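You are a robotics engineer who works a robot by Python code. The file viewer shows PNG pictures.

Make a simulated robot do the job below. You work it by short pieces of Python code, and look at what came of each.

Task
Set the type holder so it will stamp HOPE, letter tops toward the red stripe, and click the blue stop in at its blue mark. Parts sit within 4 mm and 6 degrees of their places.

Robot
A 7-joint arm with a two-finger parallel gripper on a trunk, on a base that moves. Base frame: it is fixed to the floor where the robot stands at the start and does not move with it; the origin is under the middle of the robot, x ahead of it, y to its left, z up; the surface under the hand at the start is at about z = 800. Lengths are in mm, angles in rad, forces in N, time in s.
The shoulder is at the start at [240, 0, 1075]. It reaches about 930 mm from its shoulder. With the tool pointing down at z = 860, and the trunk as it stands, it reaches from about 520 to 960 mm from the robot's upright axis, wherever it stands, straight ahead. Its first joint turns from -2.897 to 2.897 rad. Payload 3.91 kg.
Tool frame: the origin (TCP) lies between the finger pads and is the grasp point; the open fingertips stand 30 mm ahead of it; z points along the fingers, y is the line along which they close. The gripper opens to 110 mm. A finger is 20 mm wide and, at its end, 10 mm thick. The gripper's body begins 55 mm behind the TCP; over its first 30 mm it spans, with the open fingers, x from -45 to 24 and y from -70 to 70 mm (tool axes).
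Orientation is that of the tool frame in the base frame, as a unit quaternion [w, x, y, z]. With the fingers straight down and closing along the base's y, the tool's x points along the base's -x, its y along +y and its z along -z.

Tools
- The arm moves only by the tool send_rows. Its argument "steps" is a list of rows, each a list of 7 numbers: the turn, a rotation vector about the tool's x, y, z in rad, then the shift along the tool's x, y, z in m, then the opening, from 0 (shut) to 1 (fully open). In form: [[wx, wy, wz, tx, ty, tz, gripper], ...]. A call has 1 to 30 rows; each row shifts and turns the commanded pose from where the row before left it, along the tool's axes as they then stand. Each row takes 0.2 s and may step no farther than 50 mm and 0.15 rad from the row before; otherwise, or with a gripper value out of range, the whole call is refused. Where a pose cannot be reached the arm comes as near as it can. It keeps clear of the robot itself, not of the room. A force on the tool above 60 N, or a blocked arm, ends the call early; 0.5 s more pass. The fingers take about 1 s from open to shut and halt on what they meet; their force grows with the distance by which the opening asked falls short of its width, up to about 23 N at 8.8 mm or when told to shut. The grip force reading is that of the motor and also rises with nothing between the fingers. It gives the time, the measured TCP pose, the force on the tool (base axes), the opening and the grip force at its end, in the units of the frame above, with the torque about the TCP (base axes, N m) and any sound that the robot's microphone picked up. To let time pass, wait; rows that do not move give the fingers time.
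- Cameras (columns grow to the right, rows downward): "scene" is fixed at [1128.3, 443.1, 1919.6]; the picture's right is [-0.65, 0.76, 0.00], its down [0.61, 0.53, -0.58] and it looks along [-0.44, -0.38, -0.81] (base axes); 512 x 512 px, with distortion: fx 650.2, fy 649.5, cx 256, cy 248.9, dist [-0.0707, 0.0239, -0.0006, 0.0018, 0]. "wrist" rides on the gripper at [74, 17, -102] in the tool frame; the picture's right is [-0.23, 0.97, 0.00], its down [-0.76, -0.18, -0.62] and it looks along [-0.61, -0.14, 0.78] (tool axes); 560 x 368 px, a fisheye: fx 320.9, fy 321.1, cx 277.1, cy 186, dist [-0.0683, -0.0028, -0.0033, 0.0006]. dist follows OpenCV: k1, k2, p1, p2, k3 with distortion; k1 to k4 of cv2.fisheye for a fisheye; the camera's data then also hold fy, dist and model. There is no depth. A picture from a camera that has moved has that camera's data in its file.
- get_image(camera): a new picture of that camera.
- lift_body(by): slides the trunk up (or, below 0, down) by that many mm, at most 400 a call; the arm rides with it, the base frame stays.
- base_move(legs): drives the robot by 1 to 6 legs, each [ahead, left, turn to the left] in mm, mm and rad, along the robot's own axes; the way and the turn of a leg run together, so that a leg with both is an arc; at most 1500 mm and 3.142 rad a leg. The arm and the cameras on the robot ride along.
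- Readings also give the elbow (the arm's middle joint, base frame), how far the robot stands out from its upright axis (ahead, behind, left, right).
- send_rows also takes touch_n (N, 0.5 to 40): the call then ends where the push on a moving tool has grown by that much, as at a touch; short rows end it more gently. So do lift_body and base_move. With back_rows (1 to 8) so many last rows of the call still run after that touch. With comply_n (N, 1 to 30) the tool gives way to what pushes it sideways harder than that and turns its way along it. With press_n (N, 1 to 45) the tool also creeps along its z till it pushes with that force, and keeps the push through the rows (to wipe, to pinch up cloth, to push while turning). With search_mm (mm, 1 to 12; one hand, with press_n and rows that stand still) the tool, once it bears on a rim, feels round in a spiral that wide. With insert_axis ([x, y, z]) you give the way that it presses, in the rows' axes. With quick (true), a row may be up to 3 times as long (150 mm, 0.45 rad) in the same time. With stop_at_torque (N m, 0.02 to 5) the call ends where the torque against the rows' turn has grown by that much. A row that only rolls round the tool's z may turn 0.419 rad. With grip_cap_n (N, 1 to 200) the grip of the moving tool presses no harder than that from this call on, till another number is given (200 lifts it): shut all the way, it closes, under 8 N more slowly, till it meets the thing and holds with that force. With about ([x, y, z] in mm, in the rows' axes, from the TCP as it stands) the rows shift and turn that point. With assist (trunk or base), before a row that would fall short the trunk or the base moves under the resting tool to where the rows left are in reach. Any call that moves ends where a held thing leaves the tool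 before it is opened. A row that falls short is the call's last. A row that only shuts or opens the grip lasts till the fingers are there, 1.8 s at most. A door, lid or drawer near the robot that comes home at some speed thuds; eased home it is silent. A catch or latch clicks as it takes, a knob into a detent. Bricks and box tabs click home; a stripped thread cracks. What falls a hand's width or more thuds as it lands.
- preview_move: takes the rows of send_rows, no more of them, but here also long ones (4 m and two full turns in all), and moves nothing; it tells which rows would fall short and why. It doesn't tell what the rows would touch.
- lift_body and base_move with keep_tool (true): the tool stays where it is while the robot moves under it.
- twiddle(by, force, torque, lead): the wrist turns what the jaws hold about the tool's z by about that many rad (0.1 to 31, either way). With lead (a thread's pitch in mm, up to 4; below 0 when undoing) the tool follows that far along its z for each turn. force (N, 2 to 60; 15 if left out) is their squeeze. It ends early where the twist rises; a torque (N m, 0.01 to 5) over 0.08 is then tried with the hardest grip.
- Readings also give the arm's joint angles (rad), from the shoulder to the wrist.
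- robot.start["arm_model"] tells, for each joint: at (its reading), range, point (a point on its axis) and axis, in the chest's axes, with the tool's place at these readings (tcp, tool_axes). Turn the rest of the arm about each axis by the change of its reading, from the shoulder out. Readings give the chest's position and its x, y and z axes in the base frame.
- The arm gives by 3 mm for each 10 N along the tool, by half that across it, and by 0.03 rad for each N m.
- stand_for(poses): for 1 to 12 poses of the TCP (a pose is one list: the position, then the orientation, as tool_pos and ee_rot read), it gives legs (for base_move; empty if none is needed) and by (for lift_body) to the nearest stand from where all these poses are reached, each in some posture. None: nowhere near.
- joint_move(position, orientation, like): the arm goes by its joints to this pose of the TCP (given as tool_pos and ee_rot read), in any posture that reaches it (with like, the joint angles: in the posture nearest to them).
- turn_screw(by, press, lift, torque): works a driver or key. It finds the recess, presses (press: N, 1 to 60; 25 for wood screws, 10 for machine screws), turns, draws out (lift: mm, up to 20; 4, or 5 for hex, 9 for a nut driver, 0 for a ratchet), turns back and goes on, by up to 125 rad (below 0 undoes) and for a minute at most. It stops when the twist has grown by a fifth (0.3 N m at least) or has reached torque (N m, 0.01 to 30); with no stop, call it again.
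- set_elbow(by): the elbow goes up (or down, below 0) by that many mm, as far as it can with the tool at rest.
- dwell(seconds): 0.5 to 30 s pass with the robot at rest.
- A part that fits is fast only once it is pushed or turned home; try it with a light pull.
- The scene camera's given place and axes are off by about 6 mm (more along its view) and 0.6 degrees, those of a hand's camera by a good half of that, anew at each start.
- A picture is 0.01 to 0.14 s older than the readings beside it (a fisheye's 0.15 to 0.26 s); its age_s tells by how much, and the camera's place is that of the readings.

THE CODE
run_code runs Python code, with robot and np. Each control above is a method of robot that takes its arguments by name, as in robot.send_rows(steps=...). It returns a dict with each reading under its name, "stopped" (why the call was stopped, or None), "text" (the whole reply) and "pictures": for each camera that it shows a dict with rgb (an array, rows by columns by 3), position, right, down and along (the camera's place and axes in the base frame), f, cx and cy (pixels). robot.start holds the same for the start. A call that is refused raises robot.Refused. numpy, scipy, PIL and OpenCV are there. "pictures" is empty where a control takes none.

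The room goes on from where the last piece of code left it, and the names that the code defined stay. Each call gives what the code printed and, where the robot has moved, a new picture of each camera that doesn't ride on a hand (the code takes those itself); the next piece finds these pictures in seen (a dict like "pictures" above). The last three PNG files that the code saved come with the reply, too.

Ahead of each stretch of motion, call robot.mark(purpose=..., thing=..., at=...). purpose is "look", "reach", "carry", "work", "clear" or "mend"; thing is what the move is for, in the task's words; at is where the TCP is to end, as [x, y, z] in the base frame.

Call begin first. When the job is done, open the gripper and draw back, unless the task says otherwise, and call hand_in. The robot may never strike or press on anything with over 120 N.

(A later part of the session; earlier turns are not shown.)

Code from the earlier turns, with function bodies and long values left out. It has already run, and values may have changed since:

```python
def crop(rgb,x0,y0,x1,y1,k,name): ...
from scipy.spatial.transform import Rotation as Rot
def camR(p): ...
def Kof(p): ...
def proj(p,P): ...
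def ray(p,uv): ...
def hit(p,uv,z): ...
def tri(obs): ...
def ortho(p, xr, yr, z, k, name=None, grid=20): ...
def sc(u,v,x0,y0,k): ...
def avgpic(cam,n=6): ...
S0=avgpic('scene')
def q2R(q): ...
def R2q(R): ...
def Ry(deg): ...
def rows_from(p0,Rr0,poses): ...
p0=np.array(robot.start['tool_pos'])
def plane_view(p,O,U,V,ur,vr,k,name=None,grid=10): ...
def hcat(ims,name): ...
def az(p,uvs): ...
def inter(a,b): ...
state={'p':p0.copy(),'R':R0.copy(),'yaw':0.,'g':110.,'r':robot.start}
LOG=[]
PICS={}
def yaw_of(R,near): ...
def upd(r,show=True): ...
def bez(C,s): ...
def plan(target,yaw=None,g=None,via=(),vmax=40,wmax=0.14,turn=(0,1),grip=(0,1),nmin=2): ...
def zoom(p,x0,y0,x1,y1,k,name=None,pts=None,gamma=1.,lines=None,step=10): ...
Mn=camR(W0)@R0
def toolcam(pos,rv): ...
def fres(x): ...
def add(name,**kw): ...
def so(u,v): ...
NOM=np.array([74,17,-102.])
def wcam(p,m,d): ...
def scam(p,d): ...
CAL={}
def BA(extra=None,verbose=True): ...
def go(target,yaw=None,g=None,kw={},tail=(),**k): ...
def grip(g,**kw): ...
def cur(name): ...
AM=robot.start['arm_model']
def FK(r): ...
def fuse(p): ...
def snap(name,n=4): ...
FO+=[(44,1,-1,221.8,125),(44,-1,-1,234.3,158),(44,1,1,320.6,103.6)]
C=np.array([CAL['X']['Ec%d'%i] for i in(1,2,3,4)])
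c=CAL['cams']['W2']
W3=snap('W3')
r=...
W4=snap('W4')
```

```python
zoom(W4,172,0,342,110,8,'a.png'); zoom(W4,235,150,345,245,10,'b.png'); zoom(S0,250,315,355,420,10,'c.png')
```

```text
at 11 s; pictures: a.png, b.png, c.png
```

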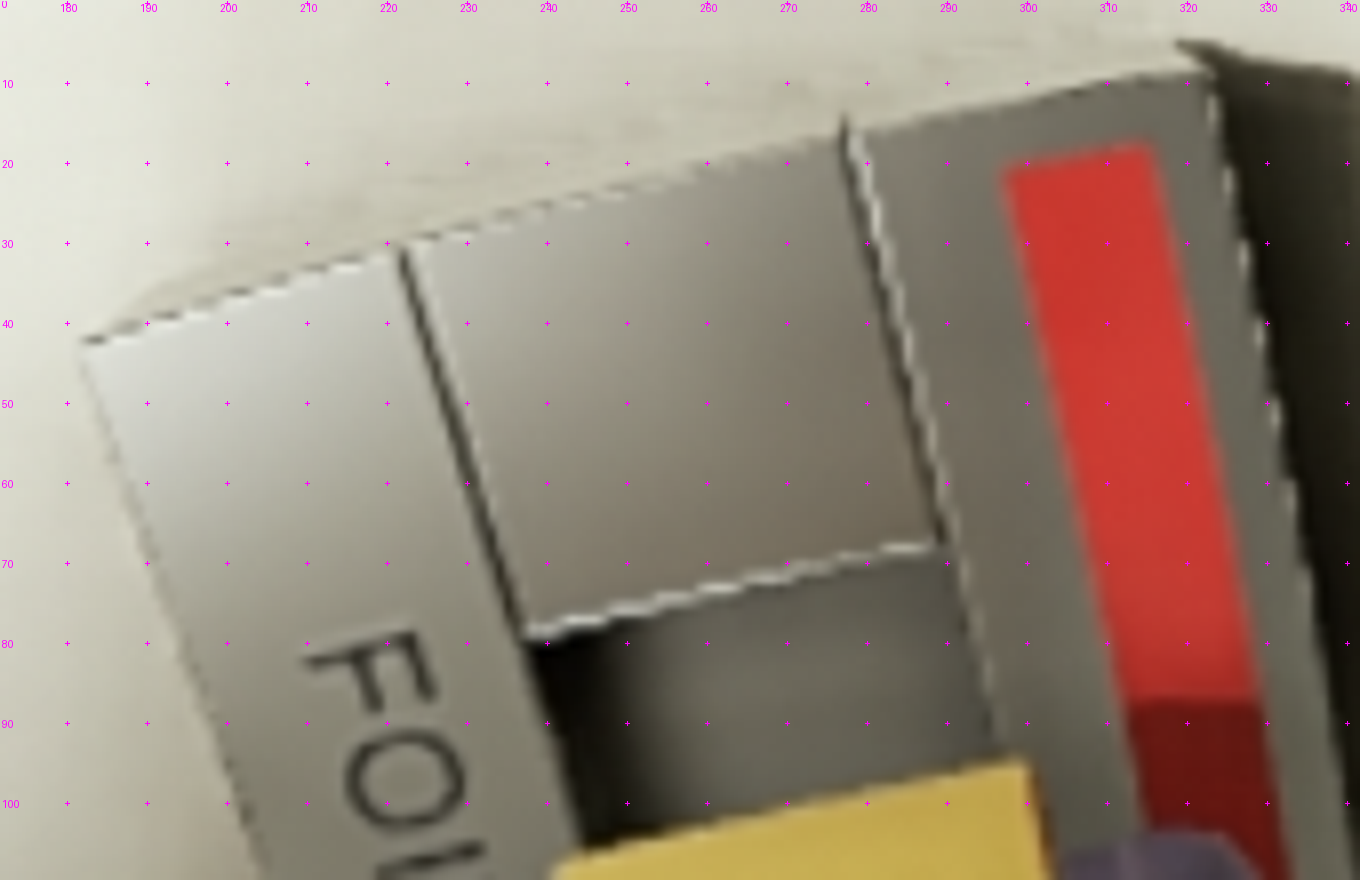

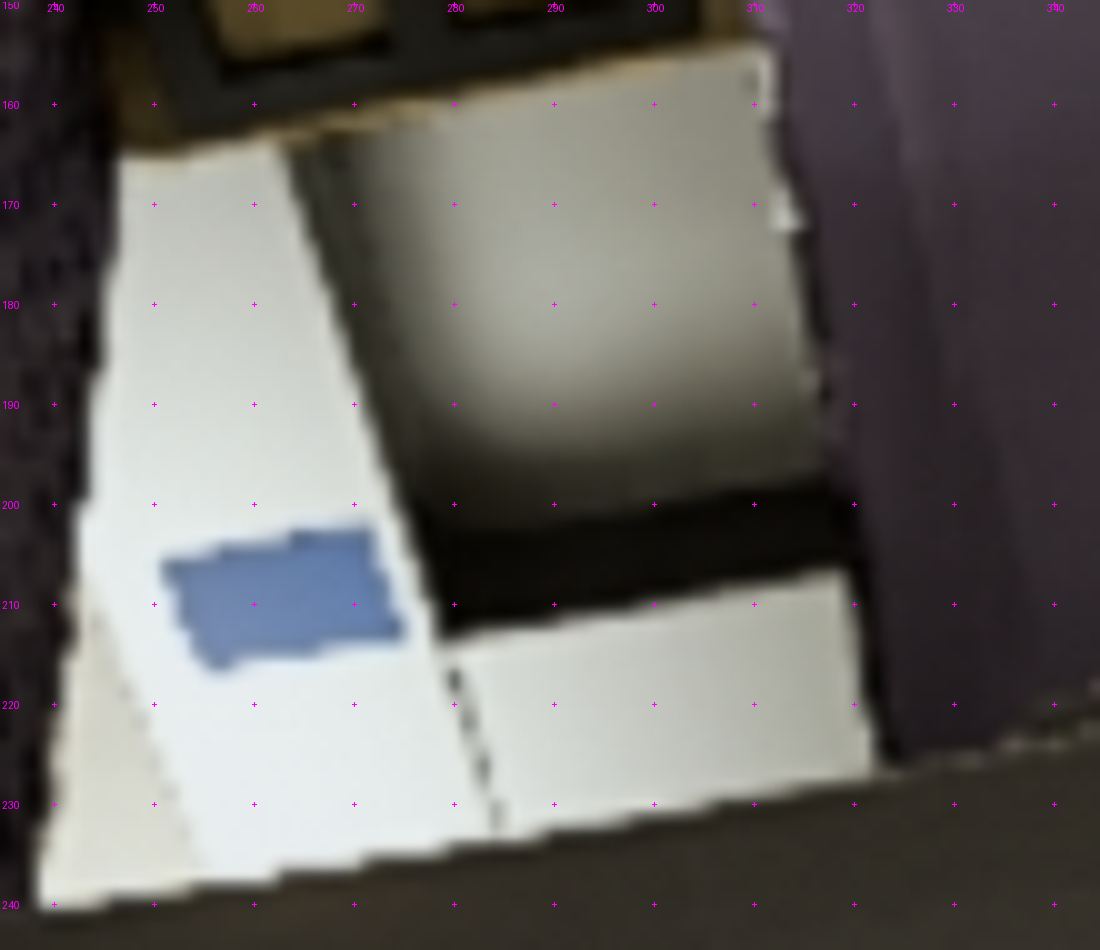

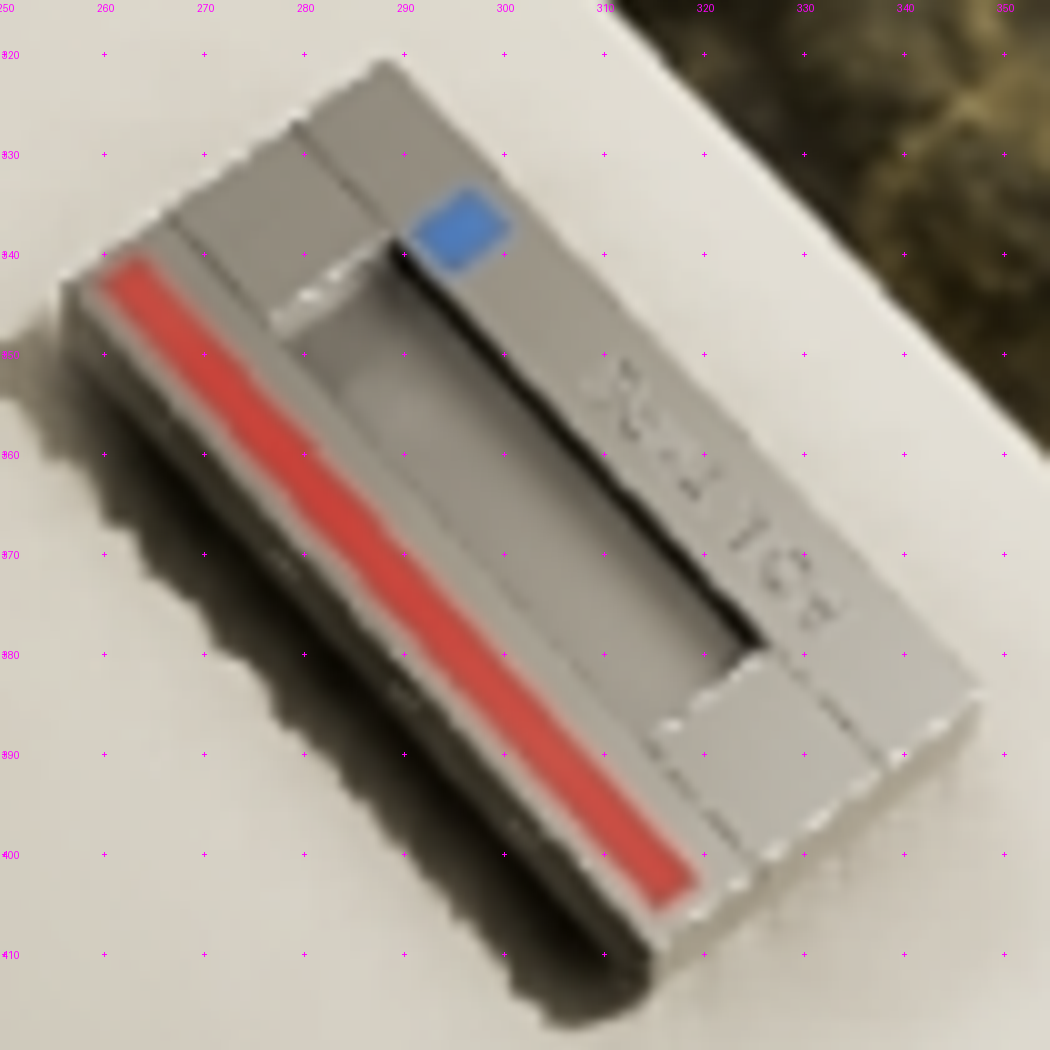

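```python
add('blue',W4=(263.2,209.2))
add('hNL',W4=(181,42.3),S0=(348.3,384)); add('hFL',W4=(323.3,7.6),S0=(315.3,409.7))
add('cNL',W4=(237.2,80),S0=(326.4,379.2)); add('cFL',W4=(289.8,68.4),S0=(313.8,388.4))
add('sNL',W4=(222,30.3),S0=(338.7,391.4)); add('sFL',W4=(277.6,16),S0=(325.3,401))
add('r1',W4=(296.6,20.6),S0=(319.8,402.6)); add('r2',W4=(315.4,17),S0=(315,406))
add('cNR',W4=(278.6,213.7),S0=(289,337.6)); add('cFR',W4=(319.5,206.3,1),S0=(276,346.6))
HN=['blue','hNL','hFL','cNL','cFL','sNL','sFL','r1','r2','cNR','cFR']
def ex(X):
    z=np.array([X[k][2] for k in HN]); t=np.array([X[k][2] for k in TOPS]); e=np.array([X['Ec%d'%i][2] for i in(1,2,3,4)])
    return np.r_[(z-z.mean())/.2,(t-t.mean())/.2,(e-t.mean()+1)/.5]
TOPS=['E1','E2','E3','E4','Rleg','Rstem','Rtop','Oc','Fc','Fm']
BA(ex)
c=CAL['cams']['W4']; zh=CAL['X']['blue'][2]
tc=toolcam(CAL['m'][:3],CAL['m'][3:6])
for z in(zh-2,zh,zh+2):
    q=hit(c,[(222,30.3),(277.6,16),(237.2,80),(289.8,68.4),(263,164),(278.6,213.7),(284.7,233),(319.5,206.3)],z); print(z,'\n',((q-c['tp2'])@c['tR2']).round(2).T)
print('top',hit(tc,[(236.5,132.5),(304.7,117.5),(312,154),(248.5,166.3)],19.5).round(2))
for z in(43,45,47): print('bottom',hit(tc,[(241,107.3),(300,94.2)],z).round(2))
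d=ray(c,[(300,200.3)])[0]; e=hit(c,[(300,210)],zh)[0]; t=(e[1]-c['position'][1])/d[1]; print('floor',c['position']+t*d,e)
```

```text
mount [  70.6006   17.1908 -100.9837   -0.0024   -0.0041    0.0021    1.1822    9.6388] sd [0.55 0.46 0.67] scene [ 4.7424  4.3861  4.375  -0.0028 -0.0045 -0.0004] rms 0.45 max 1.3
W0 [ 0.0714  0.2418 -0.5164 -0.0007  0.0007  0.001 ]
W1 [-0.4159  0.1987  0.9174  0.0005  0.      0.0006]
W2 [ 0.0924 -0.319  -0.9231 -0.0001  0.0001 -0.0005]
W4 [ 0.1875 -0.1812  0.4625 -0.0006 -0.0001  0.0003]
E1 [ 722.3 -345.9  830.8] [0.5 0.6 1.1]
E2 [ 722.2 -331.5  830.8] [0.5 0.6 1.1]
E3 [ 698.3 -332.1  830.9] [0.5 0.6 1.1]
E4 [ 698.3 -346.6  830.8] [0.5 0.6 1.1]
Rleg [ 745.1 -274.6  830.8] [0.6 0.8 1.1]
Rstem [ 746.8 -258.8  830.9] [0.7 0.8 1.1]
Rtop [ 724.6 -257.   830.8] [0.6 0.8 1.1]
Eb [ 695.5 -349.2  805.4] [0.5 0.7 1.5]
Rb [ 718.7 -274.8  804.1] [0.7 0.9 1.5]
Oc [ 634.6 -252.4  830.8] [0.7 0.8 1.1]
Fc [ 653.8 -208.5  830.8] [0.8 0.9 1.1]
Fm [ 654.6 -197.7  830.8] [0.8 0.9 1.1]
blue [649.  120.7 822.9] [0.8 1.  1.3]
Ec1 [ 725.3 -347.8  829.9] [0.6 0.6 1.2]
Ec2 [ 695.3 -348.7  829.7] [0.5 0.6 1.2]
Ec3 [ 694.8 -330.1  829.8] [0.5 0.7 1.2]
Ec4 [ 725.  -329.5  829.8] [0.6 0.7 1.2]
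hNL [660.2 252.4 822.9] [0.9 0.8 1.3]
hFL [738.9 237.  822.9] [0.8 0.8 1.3]
cNL [678.1 216.4 822.9] [0.8 0.8 1.3]
cFL [708.1 210.4 822.9] [0.7 0.8 1.3]
sNL [684.  247.3 822.9] [0.8 0.8 1.3]
sFL [714.5 241.5 822.9] [0.8 0.8 1.3]
r1 [722.7 235.1 822.9] [0.7 0.8 1.3]
r2 [732.9 233.3 822.9] [0.7 0.8 1.3]
cNR [657.4 111.6 822.9] [0.8 1.  1.3]
cFR [687.9 105.3 822.9] [0.9 1.1 1.3]
820.9117287672944 
 [[  46.92   47.11   15.19   14.91  -45.89  -92.59 -114.62  -92.42]
 [ -18.81   12.5   -18.95   11.99  -19.39  -19.63  -19.75   11.67]
 [  74.26   74.21   74.23   74.18   74.19   74.15   74.13   74.1 ]]
822.9117287672944 
 [[  47.19   47.38   15.82   15.55  -44.56  -90.73 -112.51  -90.55]
 [ -18.4    12.56  -18.54   12.05  -18.97  -19.21  -19.33   11.73]
 [  72.26   72.21   72.23   72.18   72.19   72.15   72.14   72.1 ]]
824.9117287672944 
 [[  47.46   47.65   16.46   16.18  -43.23  -88.87 -110.39  -88.69]
 [ -17.99   12.61  -18.13   12.11  -18.55  -18.79  -18.9    11.79]
 [  70.26   70.21   70.23   70.19   70.19   70.15   70.14   70.1 ]]
top [[  9.27 -14.89  19.5 ]
 [  9.52  15.03  19.5 ]
 [ -9.28  14.84  19.5 ]
 [ -9.19 -14.8   19.5 ]]
bottom [[ 10.55 -14.8   43.  ]
 [ 10.66  14.85  43.  ]]
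bottom [[  9.72 -15.24  45.  ]
 [  9.83  14.81  45.  ]]
bottom [[  8.88 -15.68  47.  ]
 [  8.99  14.78  47.  ]]
floor [674.04523343 108.79815718 812.32627162] [673.41967142 108.79815718 822.91172877]
at 11 s; pictures: none, as the robot has not moved
```

```python
Rt=state['cR']; tgt=state['cp']+Rt@[3.3,-3.1,23.]
r=go(tgt,yaw=258.8,via=[state['cp']+Rt@[3.3,-3.1,8]],vmax=12)
W5=snap('W5'); c=cur('W5'); pts=proj(c,[CAL['X'][k] for k in HN]); print(dict(zip(HN,pts.round(1).tolist())))
zoom(W5,160,10,345,135,7,'a.png',pts=pts); zoom(W5,235,150,345,245,10,'b.png',pts=pts)
```

```text
t 12.2 p [690.7, 201.4, 871.9] yaw 259.13 z-axis [-0.0025  0.0031 -1.    ] F [0.4, 1.0, -1.1] T [0.02, 0.0, 0.0] w 29.4 gf 23.3 stop None {"joints allow a turn about the tool's z of": [4.887, -1.222]} j [-1.306, 1.859, 1.792, 1.836, 1.342, 1.29, -1.847]
W5 pose [690.8 201.5 872.8] -cmd [0.7 0.7 0.8] [0.0019 0.0009 0.0057]
{'blue': [268.6, 234.1], 'hNL': [177.1, 56.6], 'hFL': [338.0, 18.3], 'cNL': [240.7, 99.1], 'cFL': [299.6, 86.7], 'sNL': [223.0, 43.2], 'sFL': [286.4, 27.6], 'r1': [307.8, 32.9], 'r2': [329.2, 29.1], 'cNR': [284.8, 238.6], 'cFR': [328.7, 231.7]}
at 12 s; pictures: scene, a.png, b.png
```

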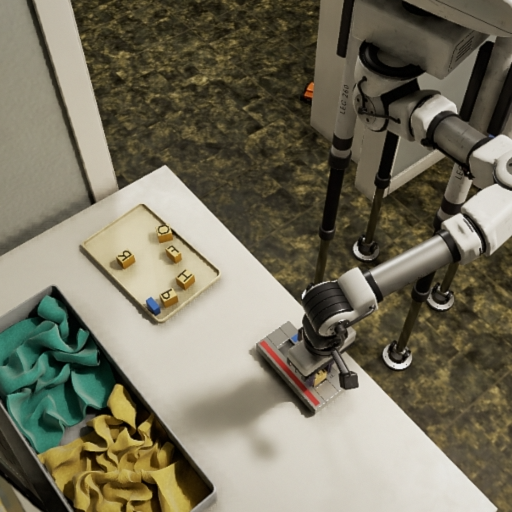

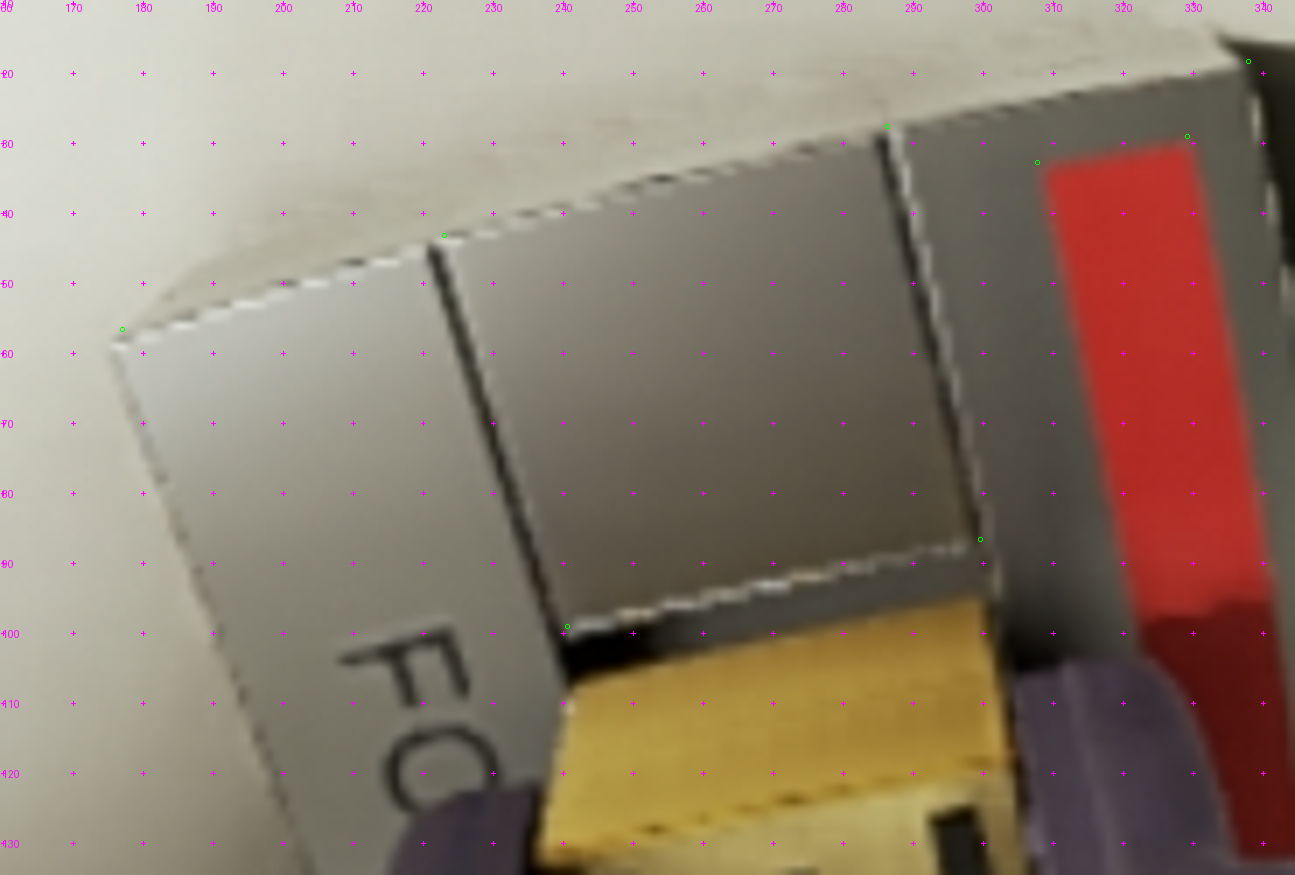

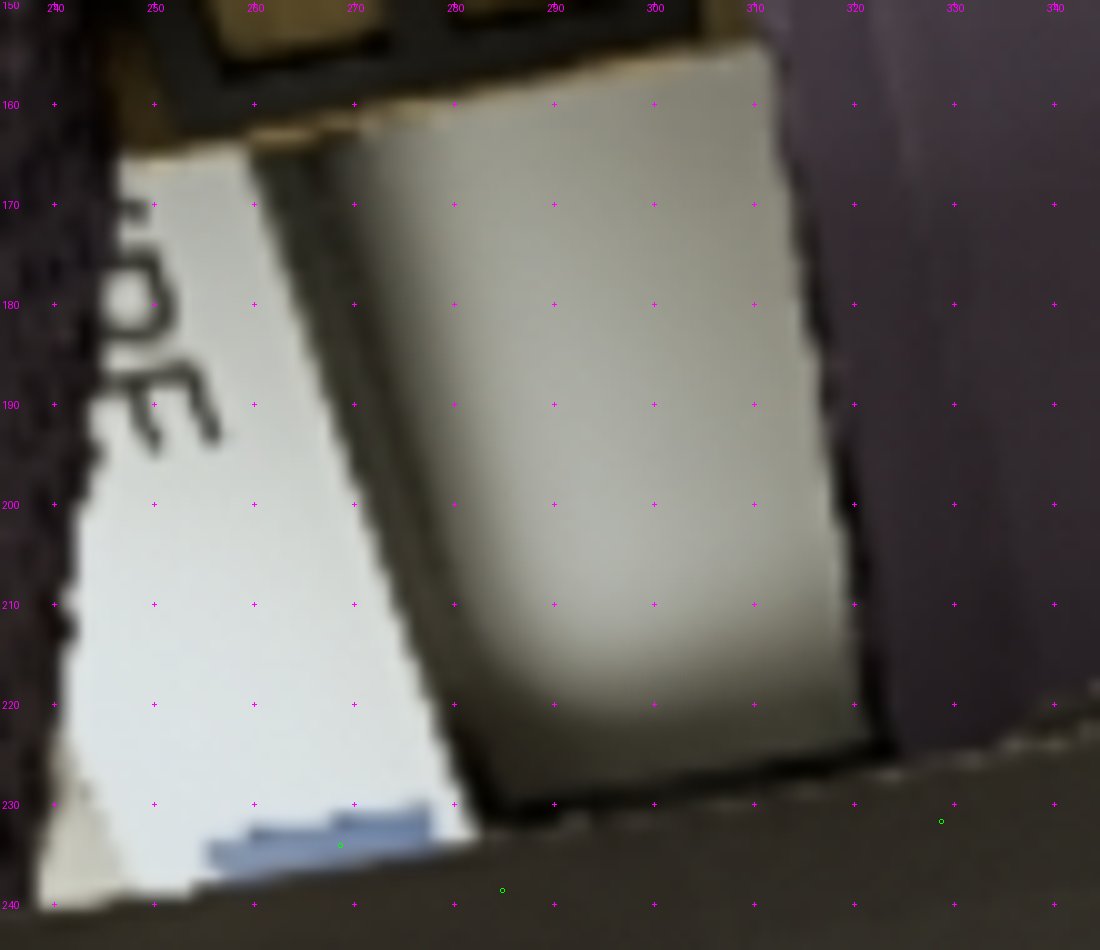

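```python
for k,v in dict(hNL=(175,58.3),hFL=(338.2,18.6),cNL=(239.8,101),cFL=(299.8,88),sNL=(221.3,44.3),sFL=(286,28),r1=(308,33.5),r2=(330,29.6)).items(): add(k,W5=v)
BA(ex,verbose=False); print(CAL['m'].round(4))
c=CAL['cams']['W5']; zh=CAL['X']['blue'][2]; print(zh,c['tp2'],state['cp'])
tc=toolcam(CAL['m'][:3],CAL['m'][3:6])
q=hit(c,[(221.3,44.3),(286,28),(239.8,101),(299.8,88),(259,164.5),(282.7,233)],zh); print(((q-c['tp2'])@c['tR2']).round(2).T)
for z in(44,45,46): print('bottom',hit(tc,[(240.6,107.3),(300.2,94.2)],z).round(2))
```

```text
[  70.6303   17.1487 -100.9103   -0.0027   -0.0046    0.0022    1.1686    9.6362]
824.0574347629023 [690.86776878 201.45612926 871.76028113] [690.07994295 200.82665963 872.        ]
[[ 43.68  43.89  12.14  12.03 -28.07 -86.25]
 [-15.67  15.58 -15.43  15.35 -16.14 -15.47]
 [ 47.78  47.75  47.74  47.7   47.68  47.6 ]]
bottom [[ 10.18 -15.2   44.  ]
 [ 10.21  14.92  44.  ]]
bottom [[  9.76 -15.43  45.  ]
 [  9.79  14.91  45.  ]]
bottom [[  9.34 -15.65  46.  ]
 [  9.37  14.89  46.  ]]
at 12 s; pictures: none, as the robot has not moved
```

```python
def rel(steps,g=None,**kw):
    g=state['g'] if g is None else g
    rows=[[0,0,0,s[0]/1000,s[1]/1000,s[2]/1000,g/110] for s in steps]
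    r=robot.send_rows(steps=rows,**kw); upd(r); state['g']=g
    if r['stopped']: state['cp']=(state['p']+FK(r)[0])/2-[.6,.6,.3]
    else: state['cp']=state['cp']+state['cR']@np.sum(steps,0)
    return r
robot.mark(purpose='carry',thing='letter E',at=[690.5,203,858.5])
r=rel([(0,0,2),(0,0,2),(.7,0,2),(.8,0,2),(.6,0,1.5),(0,0,1.5)]+[(0,0,.8)]*7,touch_n=3)
print(r['text'])
W6=snap('W6'); zoom(W6,190,40,360,185,7,'a.png',pts=proj(cur('W6'),[CAL['X'][k] for k in HN]))
```

```text
t 13.2 p [690.9, 200.6, 869.0] yaw 259.13 z-axis [-0.0025  0.0031 -1.    ] F [-1.1, -0.3, -1.3] T [-0.02, 0.0, 0.0] w 29.4 gf 23.1 stop stopped in row 3: the force on the tool changed by as much as was asked; the commanded pose now lies on the row's line, as far along as the tool got {"joints allow a turn about the tool's z of": [4.887, -1.222], 'stopped in row 3': "the force on the tool changed by as much as was asked; the commanded pose now lies on the row's line, as far along as the tool got"} j [-1.302, 1.855, 1.798, 1.834, 1.346, 1.286, -1.848]
clock: 13.2
tool_pos: [690.9, 200.6, 869.0]
ee_rot: [-0.002, 0.771, 0.637, 0.0]
ft_force: [-1.1, -0.3, -1.3]
torque: [-0.02, 0.0, 0.0]
grip_width: 29.4
grasp_force: 23.1
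joint angles: [-1.302, 1.855, 1.798, 1.834, 1.346, 1.286, -1.848]
elbow: [366.5, 324.6, 1168.8]
joints allow a turn about the tool's z of: [4.887, -1.222]
trunk travel left (down, up): [-590.0, 92.0]
robot x, y, heading: [1.3, -2.3, 0.001]
stands out: [751.0, 340.0, 400.0, 340.0]
chest position: [139.4, 0.2, 1075.9]
chest axes: [[1.0, 0.0, 0.0], [0.0, 1.0, 0.0], [0.0, 0.0, 1.0]]
stopped in row 3: the force on the tool changed by as much as was asked; the commanded pose now lies on the row's line, as far along as the tool got
W6 pose [691.3 200.5 869.9] -cmd [1.1 0.4 0.5] [0.0019 0.0021 0.0062]
at 13 s; pictures: scene, a.png
```

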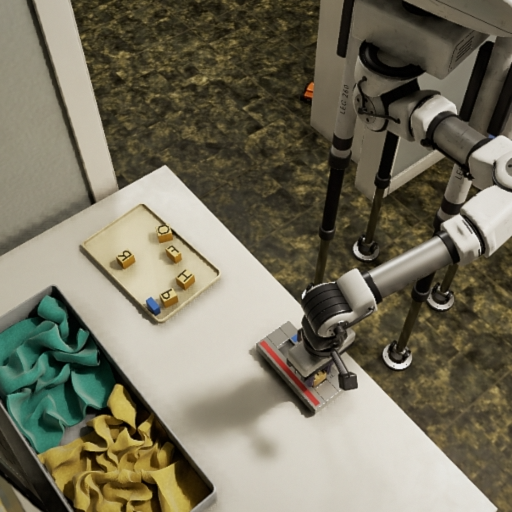

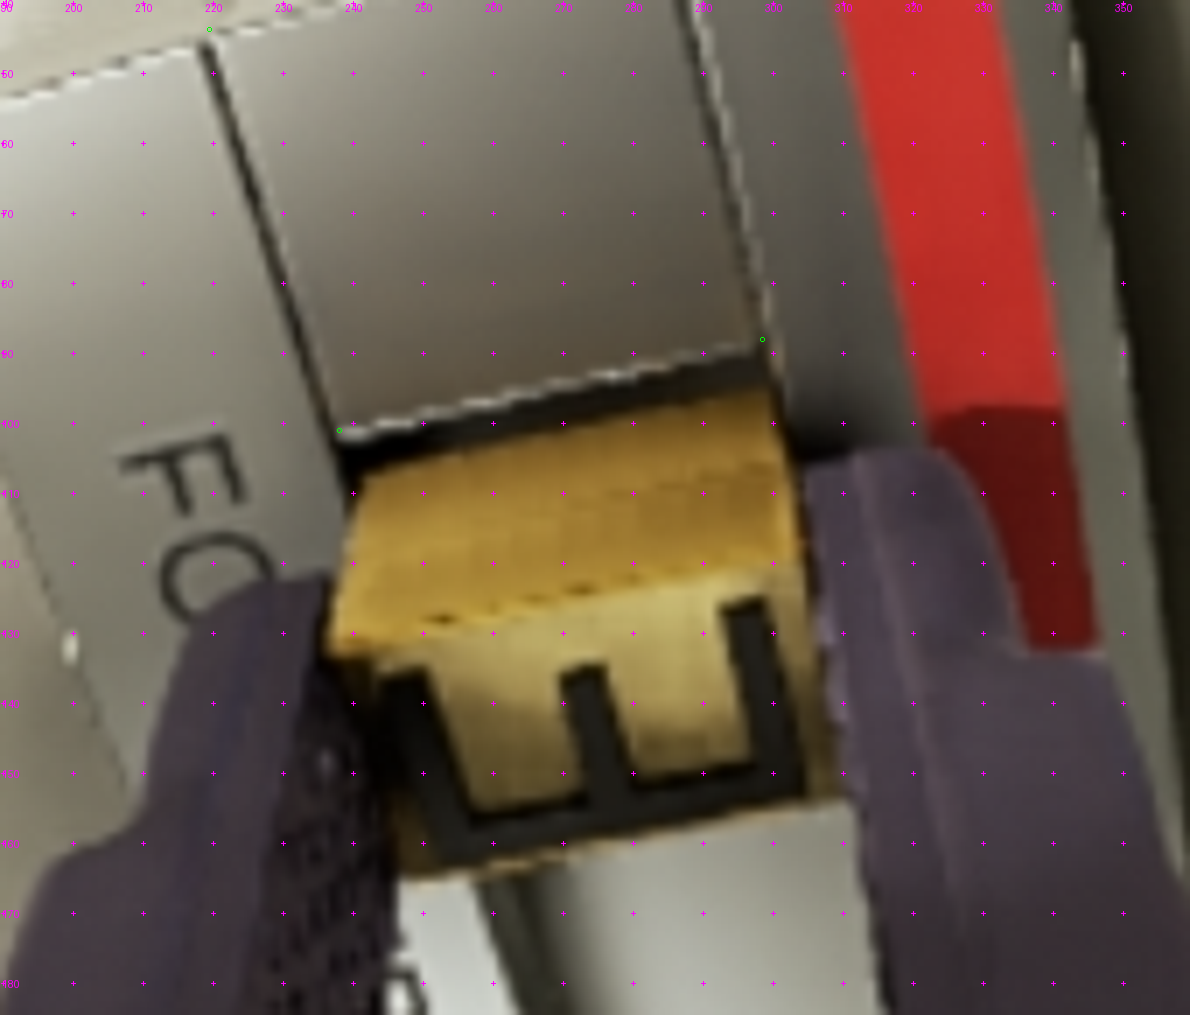

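```python
z=45.3
print(hit(tc,[(218.7,45.6),(286.3,40),(237.5,103),(299,89.5),(301.5,100),(257,164.7)],z).round(2).T)
print(hit(tc,[(241,107.5),(300.2,94.2)],z).round(2))
zoom(W6,228,78,313,125,14,'a.png',gamma=.7,step=5)
```

```text
[[ 43.87  38.48  12.34  12.28   6.43 -26.36]
 [-16.49  14.41 -16.33  14.84  14.9  -16.72]
 [ 45.3   45.3   45.3   45.3   45.3   45.3 ]]
[[  9.47 -15.33  45.3 ]
 [  9.67  14.9   45.3 ]]
at 13 s; pictures: a.png
```

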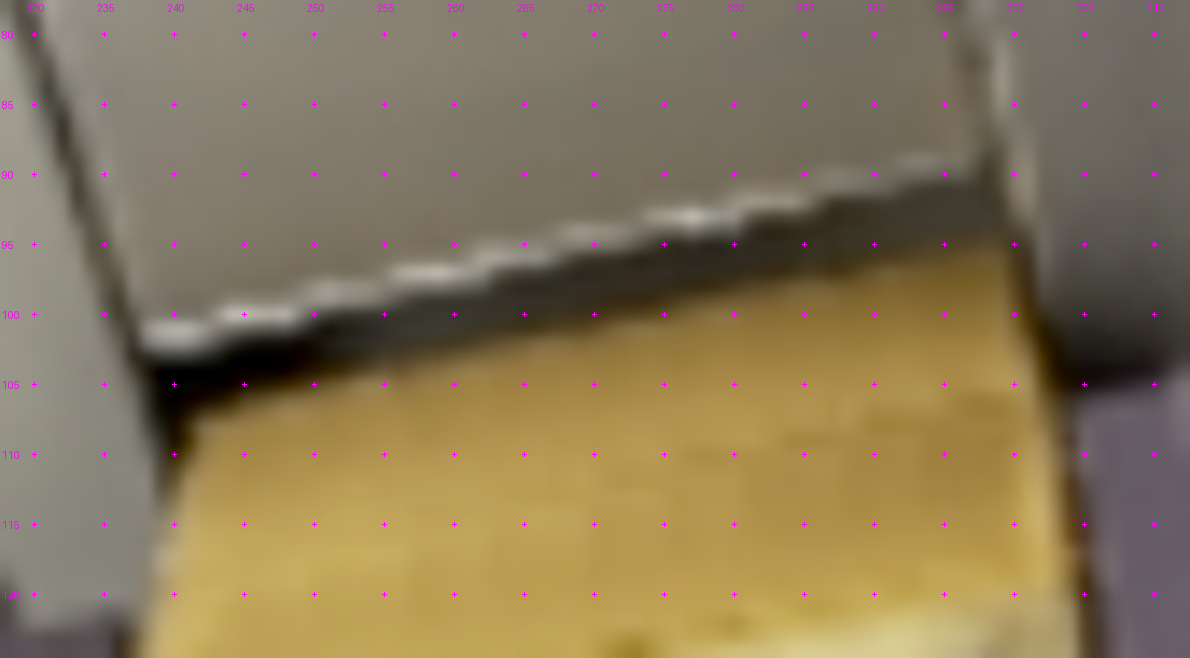

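```python
r=rel([(0,-.7,0),(0,0,1),(0,0,2),(.7,0,2),(.8,0,1.5),(.7,0,1.5)]+[(0,0,.8)]*7,touch_n=4)
W7=snap('W7'); zoom(W7,190,40,360,185,7,'a.png',pts=proj(cur('W7'),[CAL['X'][k] for k in HN]))
```

```text
t 16.3 p [689.8, 202.3, 859.2] yaw 259.13 z-axis [-0.0015 -0.0013 -1.    ] F [0.8, 0.2, 0.9] T [-0.03, -0.05, 0.02] w 29.4 gf 22.6 stop stopped in row 13: the force on the tool changed by as much as was asked; the commanded pose now lies on the row's line, as far along as the tool got {"joints allow a turn about the tool's z of": [4.712, -1.222], 'stopped in row 13': "the force on the tool changed by as much as was asked; the commanded pose now lies on the row's line, as far along as the tool got"} j [-1.302, 1.841, 1.815, 1.833, 1.363, 1.271, -1.847]
W7 pose [690.8 202.6 859.5] -cmd [1.4 0.6 0.3] [-0.0005  0.      0.0059]
at 16 s; pictures: scene, a.png
```

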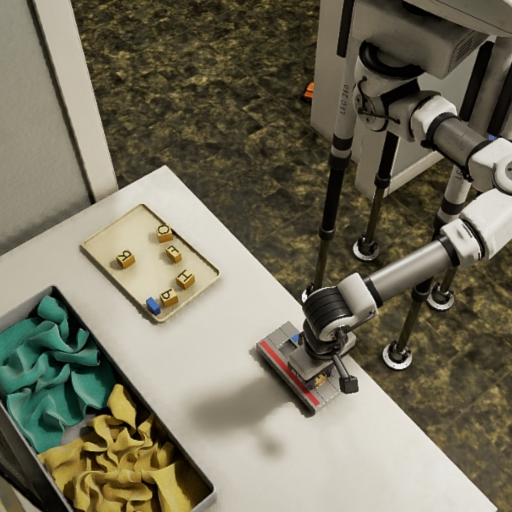

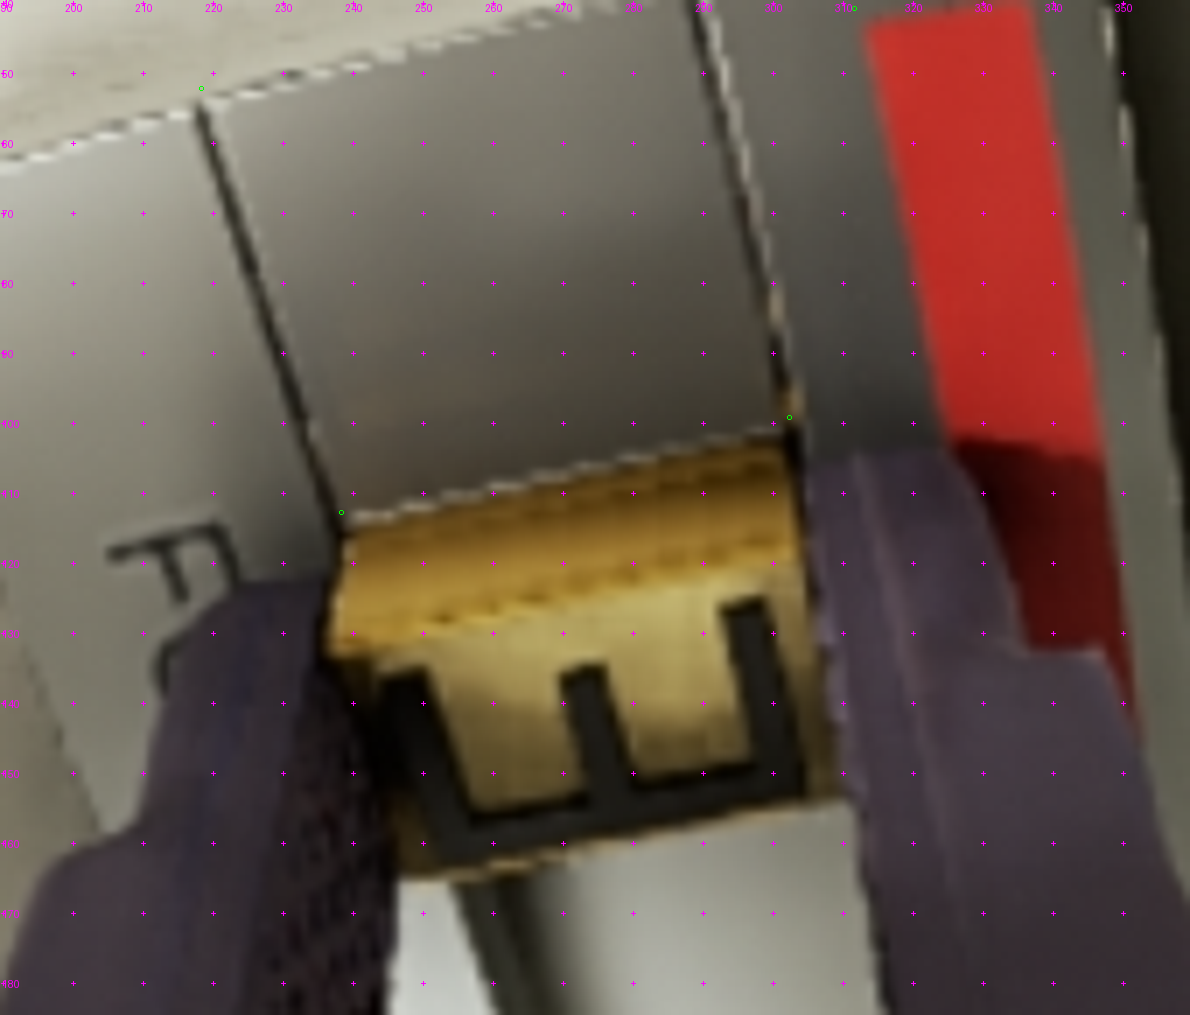

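```python
for k,v in dict(cNL=(238.3,115.3),cFL=(302.8,101),sNL=(218,54.3),r1=(312.6,43)).items(): add(k,W7=v)
BA(ex,verbose=False); print(CAL['m'].round(4)); tc=toolcam(CAL['m'][:3],CAL['m'][3:6])
c=CAL['cams']['W7']; print(c['tp2'],[((CAL['X'][k]-c['tp2'])@c['tR2']).round(2) for k in('cNL','cFL')])
print({k:CAL['X'][k].round(1).tolist() for k in HN+['E1','Ec1']})
zt=CAL['X']['Ec1'][2]
hcat([ortho(CAL['cams'][n],(660,800),(-180,-90),zt,7,None,10) for n in('S0','W0')],'a.png')
hcat([ortho(CAL['cams'][n],(600,670),(-285,-220),zt,7,None,10) for n in('S0','W0','W1')],'b.png')
hcat([plane_view(toolcam(CAL['m'][:3],CAL['m'][3:6])|{'rgb':PICS[n]['rgb']},[9.65,0,0],[0,1,0],[0,0,1],(-45,45),(-30,50),8,grid=5) for n in('W2','W4')],'c.png')
```

```text
[  70.6894   17.1455 -100.865    -0.0027   -0.0051    0.0022    1.1656    9.6375]
[690.90549546 203.01261202 858.90220258] [array([ 10.54, -15.19,  34.37]), array([10.47, 15.5 , 34.39])]
{'blue': [649.1, 120.7, 824.5], 'hNL': [660.1, 252.1, 824.5], 'hFL': [738.7, 236.9, 824.5], 'cNL': [678.0, 216.2, 824.5], 'cFL': [708.1, 210.4, 824.5], 'sNL': [683.8, 247.1, 824.5], 'sFL': [714.4, 241.4, 824.5], 'r1': [722.7, 234.9, 824.5], 'r2': [732.9, 233.1, 824.5], 'cNR': [657.5, 111.7, 824.5], 'cFR': [687.9, 105.4, 824.5], 'E1': [722.3, -345.9, 831.1], 'Ec1': [725.3, -347.8, 830.1]}
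at 16 s; pictures: a.png, b.png, c.png
```

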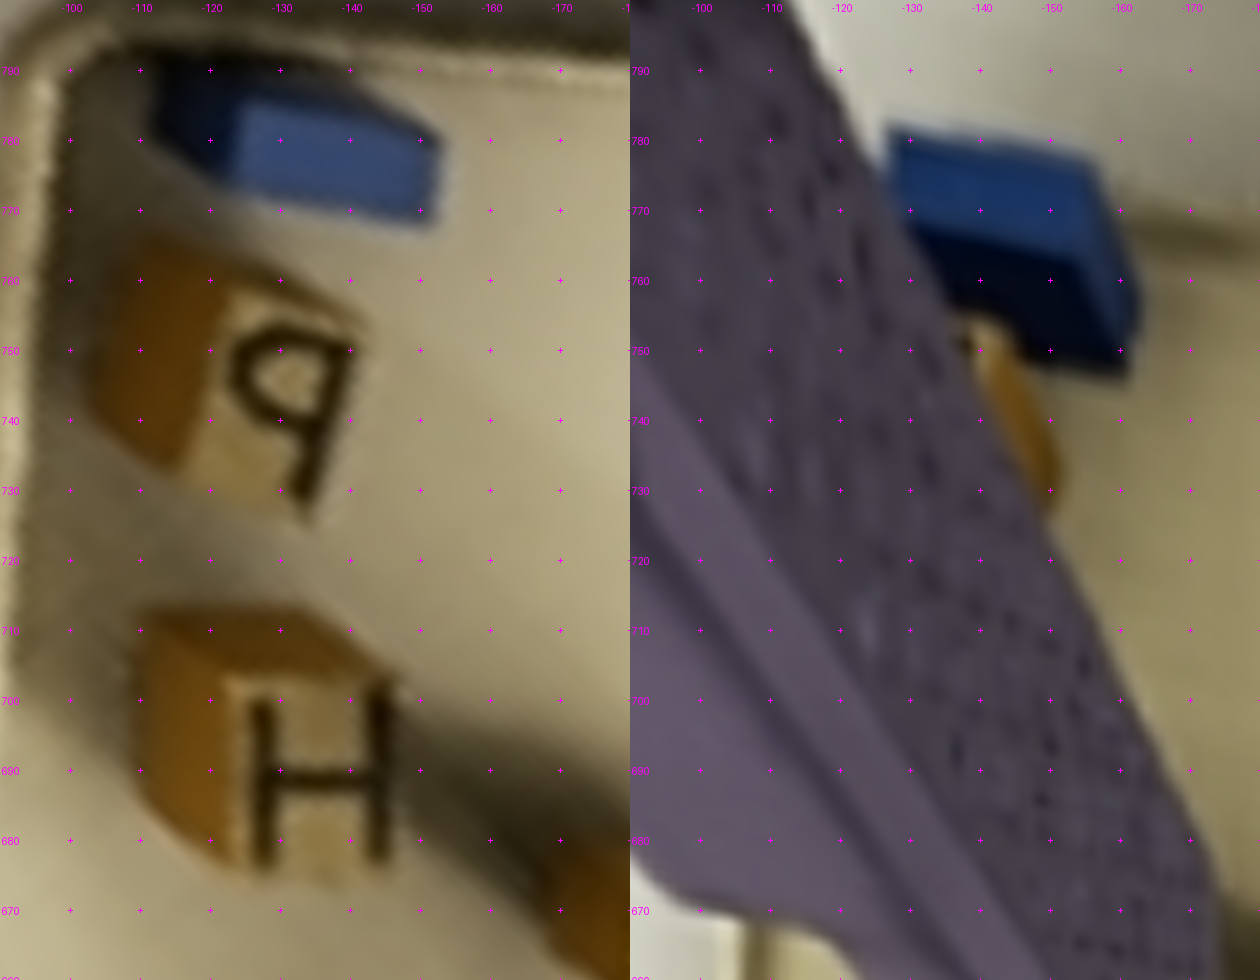

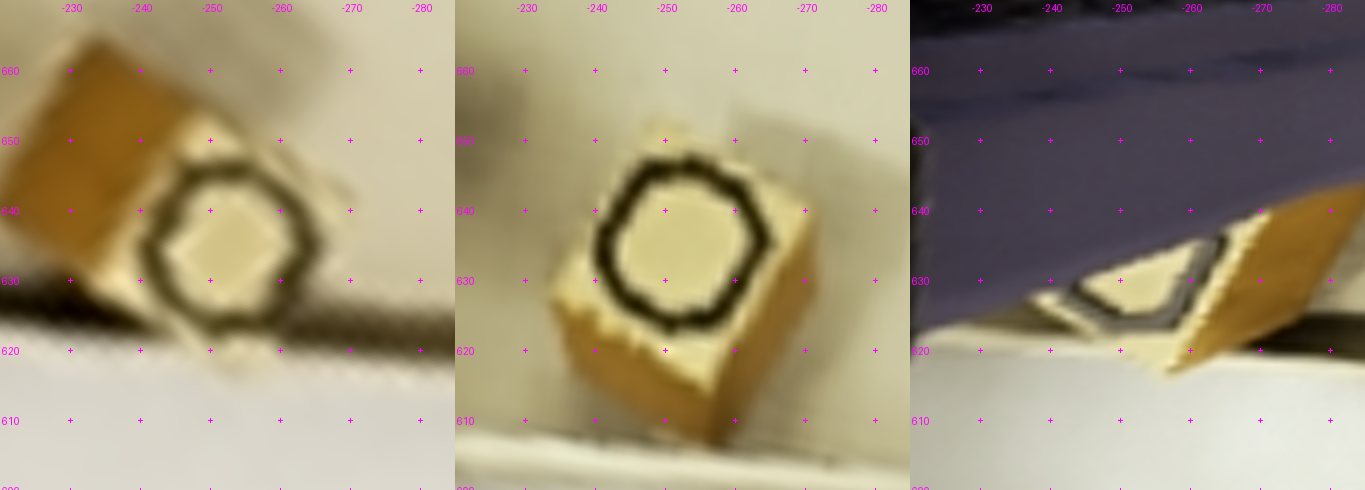

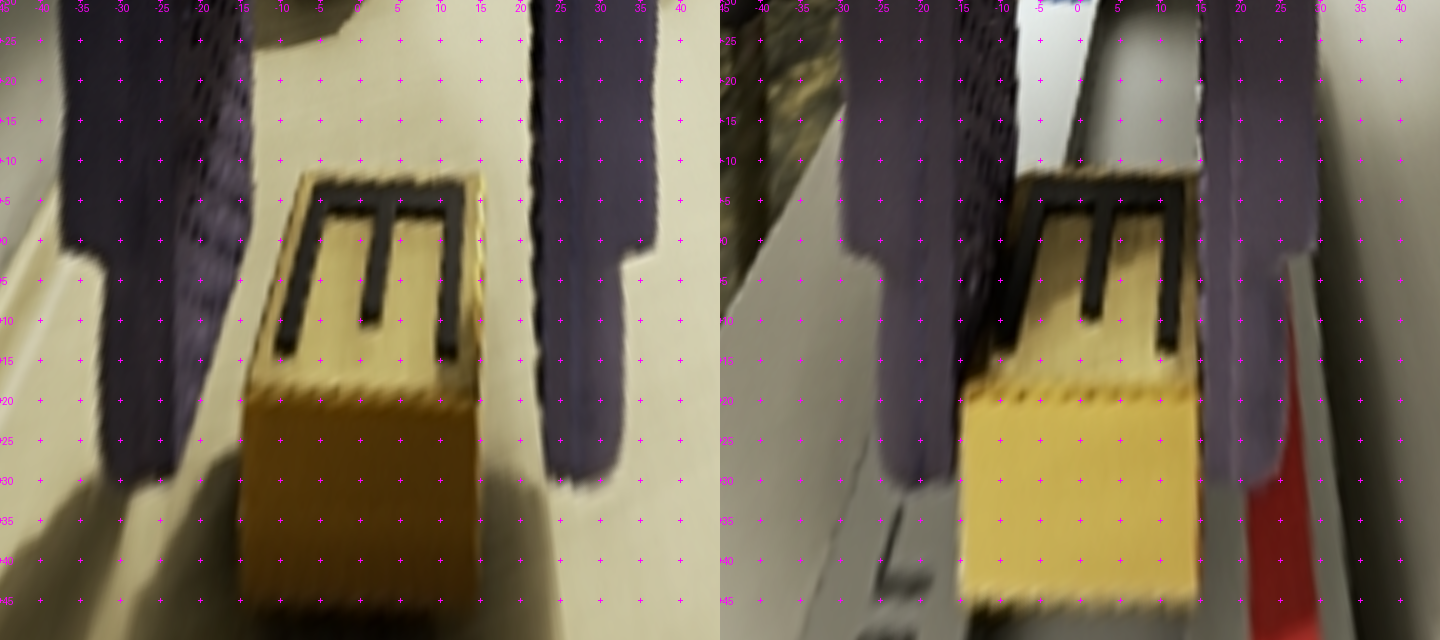

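```python
state['cp']=np.array([690.,202.6,858.9])
robot.mark(purpose='clear',thing='letter E',at=[690,202.6,890])
r=grip(35)
W8=snap('W8')
robot.mark(purpose='reach',thing='letter P',at=[742.5,-128.5,849])
p=state['cp']
r=go([742,-129,875],yaw=254.5,via=[p+[0,0,50],p+[0,0,70],(742,-129,930),(742,-129,915)],turn=(.15,.85),vmax=36)
W9=snap('W9'); crop(W9['rgb'],0,0,560,368,2,'a.png'); ortho(cur('W9'),(660,800),(-180,-90),830,8,'b.png',10); zoom(W8,190,40,360,185,5,'c.png')
```

```text
t 17.1 p [690.5, 204.1, 858.2] yaw 259.13 z-axis [-0.0015 -0.0013 -1.    ] F [-0.5, -1.0, 0.3] T [0.01, 0.03, 0.0] w 35.6 gf 0.0 stop None {'mean force': [0.64, -0.66, 0.1], "joints allow a turn about the tool's z of": [4.712, -1.222]} j [-1.306, 1.841, 1.815, 1.834, 1.363, 1.271, -1.845]
W8 pose [689.9 203.9 859.1] -cmd [-0.1  1.3  0.2] [-0.0009  0.0001  0.006 ]
t 20.1 p [742.1, -130.7, 875.2] yaw 254.56 z-axis [ 0.  0. -1.] F [-1.0, 0.3, 1.0] T [-0.01, 0.02, 0.01] w 35.6 gf 0.1 stop None {"joints allow a turn about the tool's z of": [5.411, -0.698]} j [-0.59, 1.824, 1.782, 1.738, 1.349, 1.328, -2.395]
W9 pose [ 742.7 -130.   875. ] -cmd [ 0.7 -1.  -0. ] [0.0003 0.0001 0.001 ]
at 20 s; pictures: scene, a.png, b.png, c.png
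```

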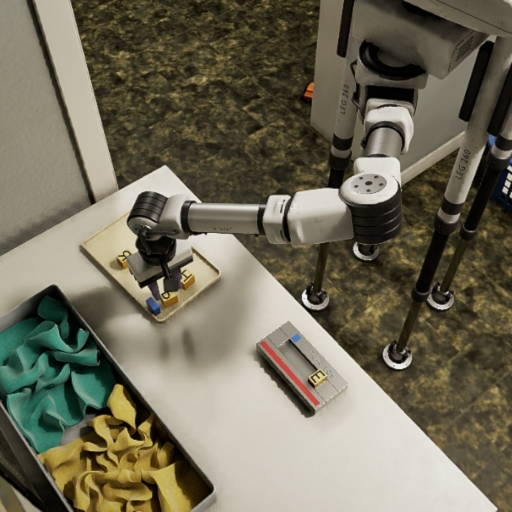

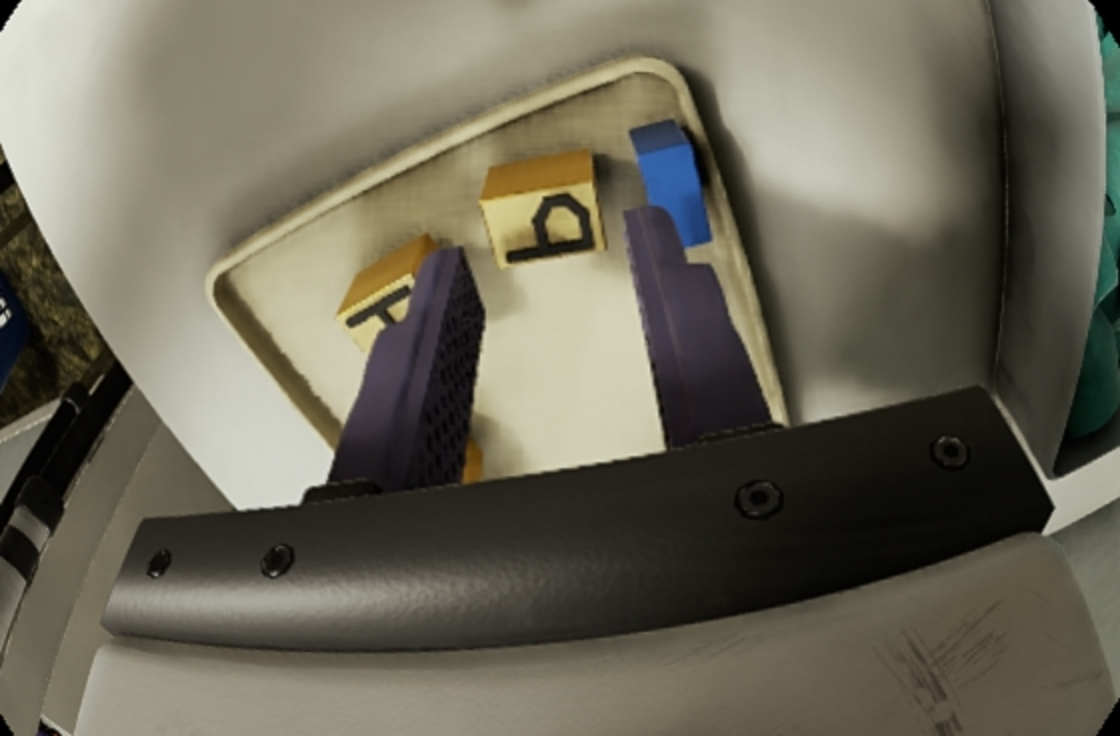

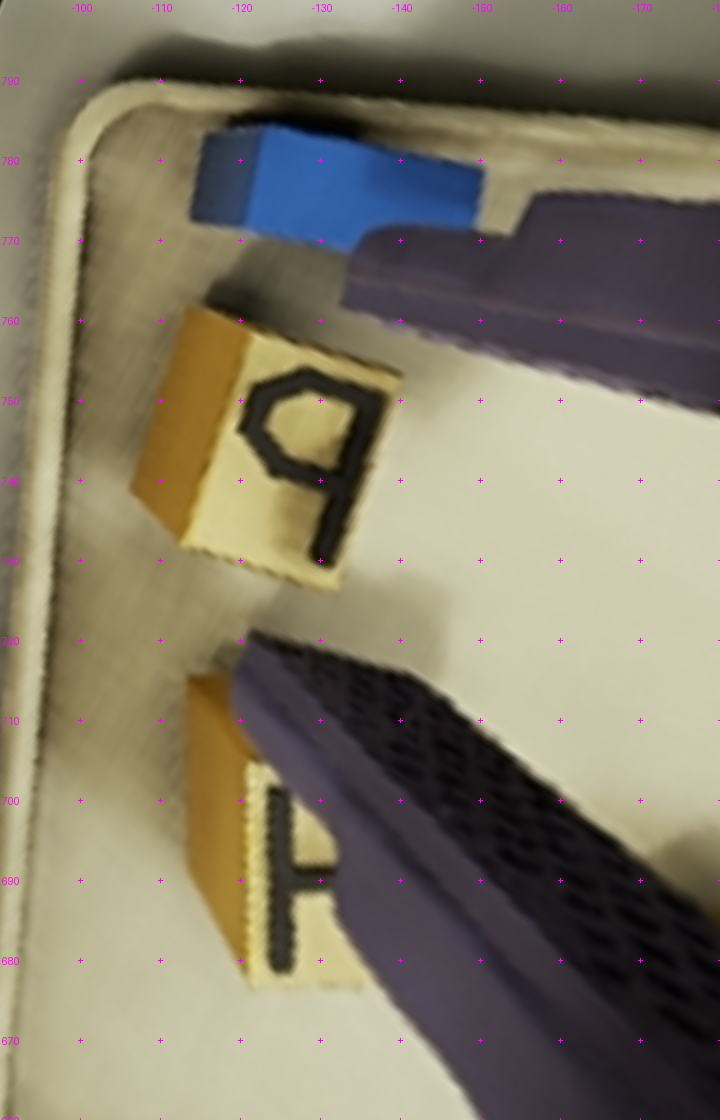

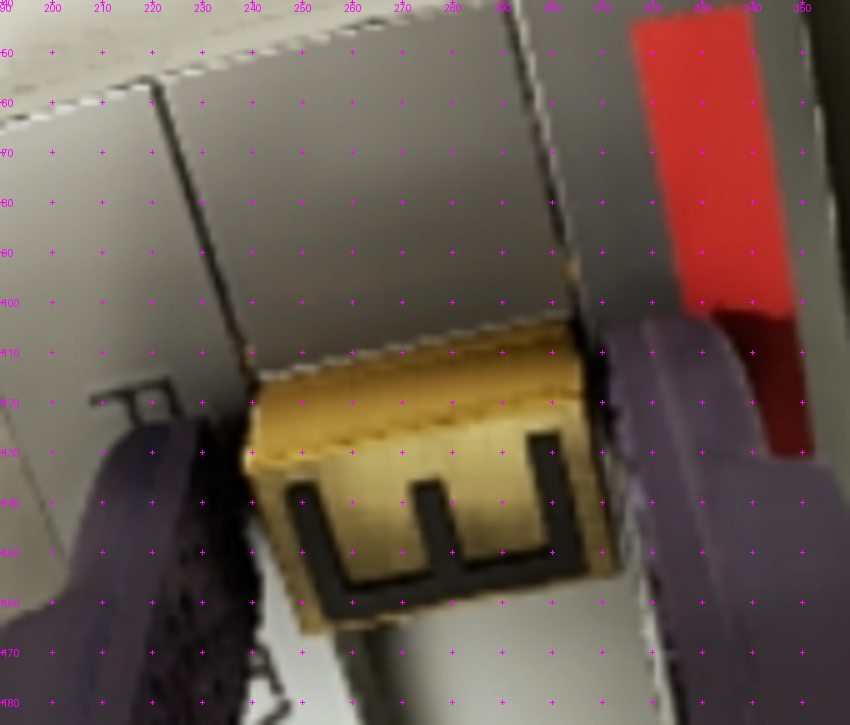

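```python
def tview(p,z,xr,yr,k,name=None,grid=5,gamma=1):
    q=toolcam(CAL['m'][:3],CAL['m'][3:6]); q['rgb']=(255*(p['rgb']/255.)**gamma).astype(np.uint8)
    return plane_view(q,[0,0,z],[0,1,0],[-1,0,0],yr,(-xr[1],-xr[0]),k,name,grid)   # columns: tool y, rows: minus tool x
tview(W9,45,(-25,30),(-45,50),14,'a.png'); zoom(W9,232,52,362,142,10,'b.png')
```

```text
at 20 s; pictures: a.png, b.png
```

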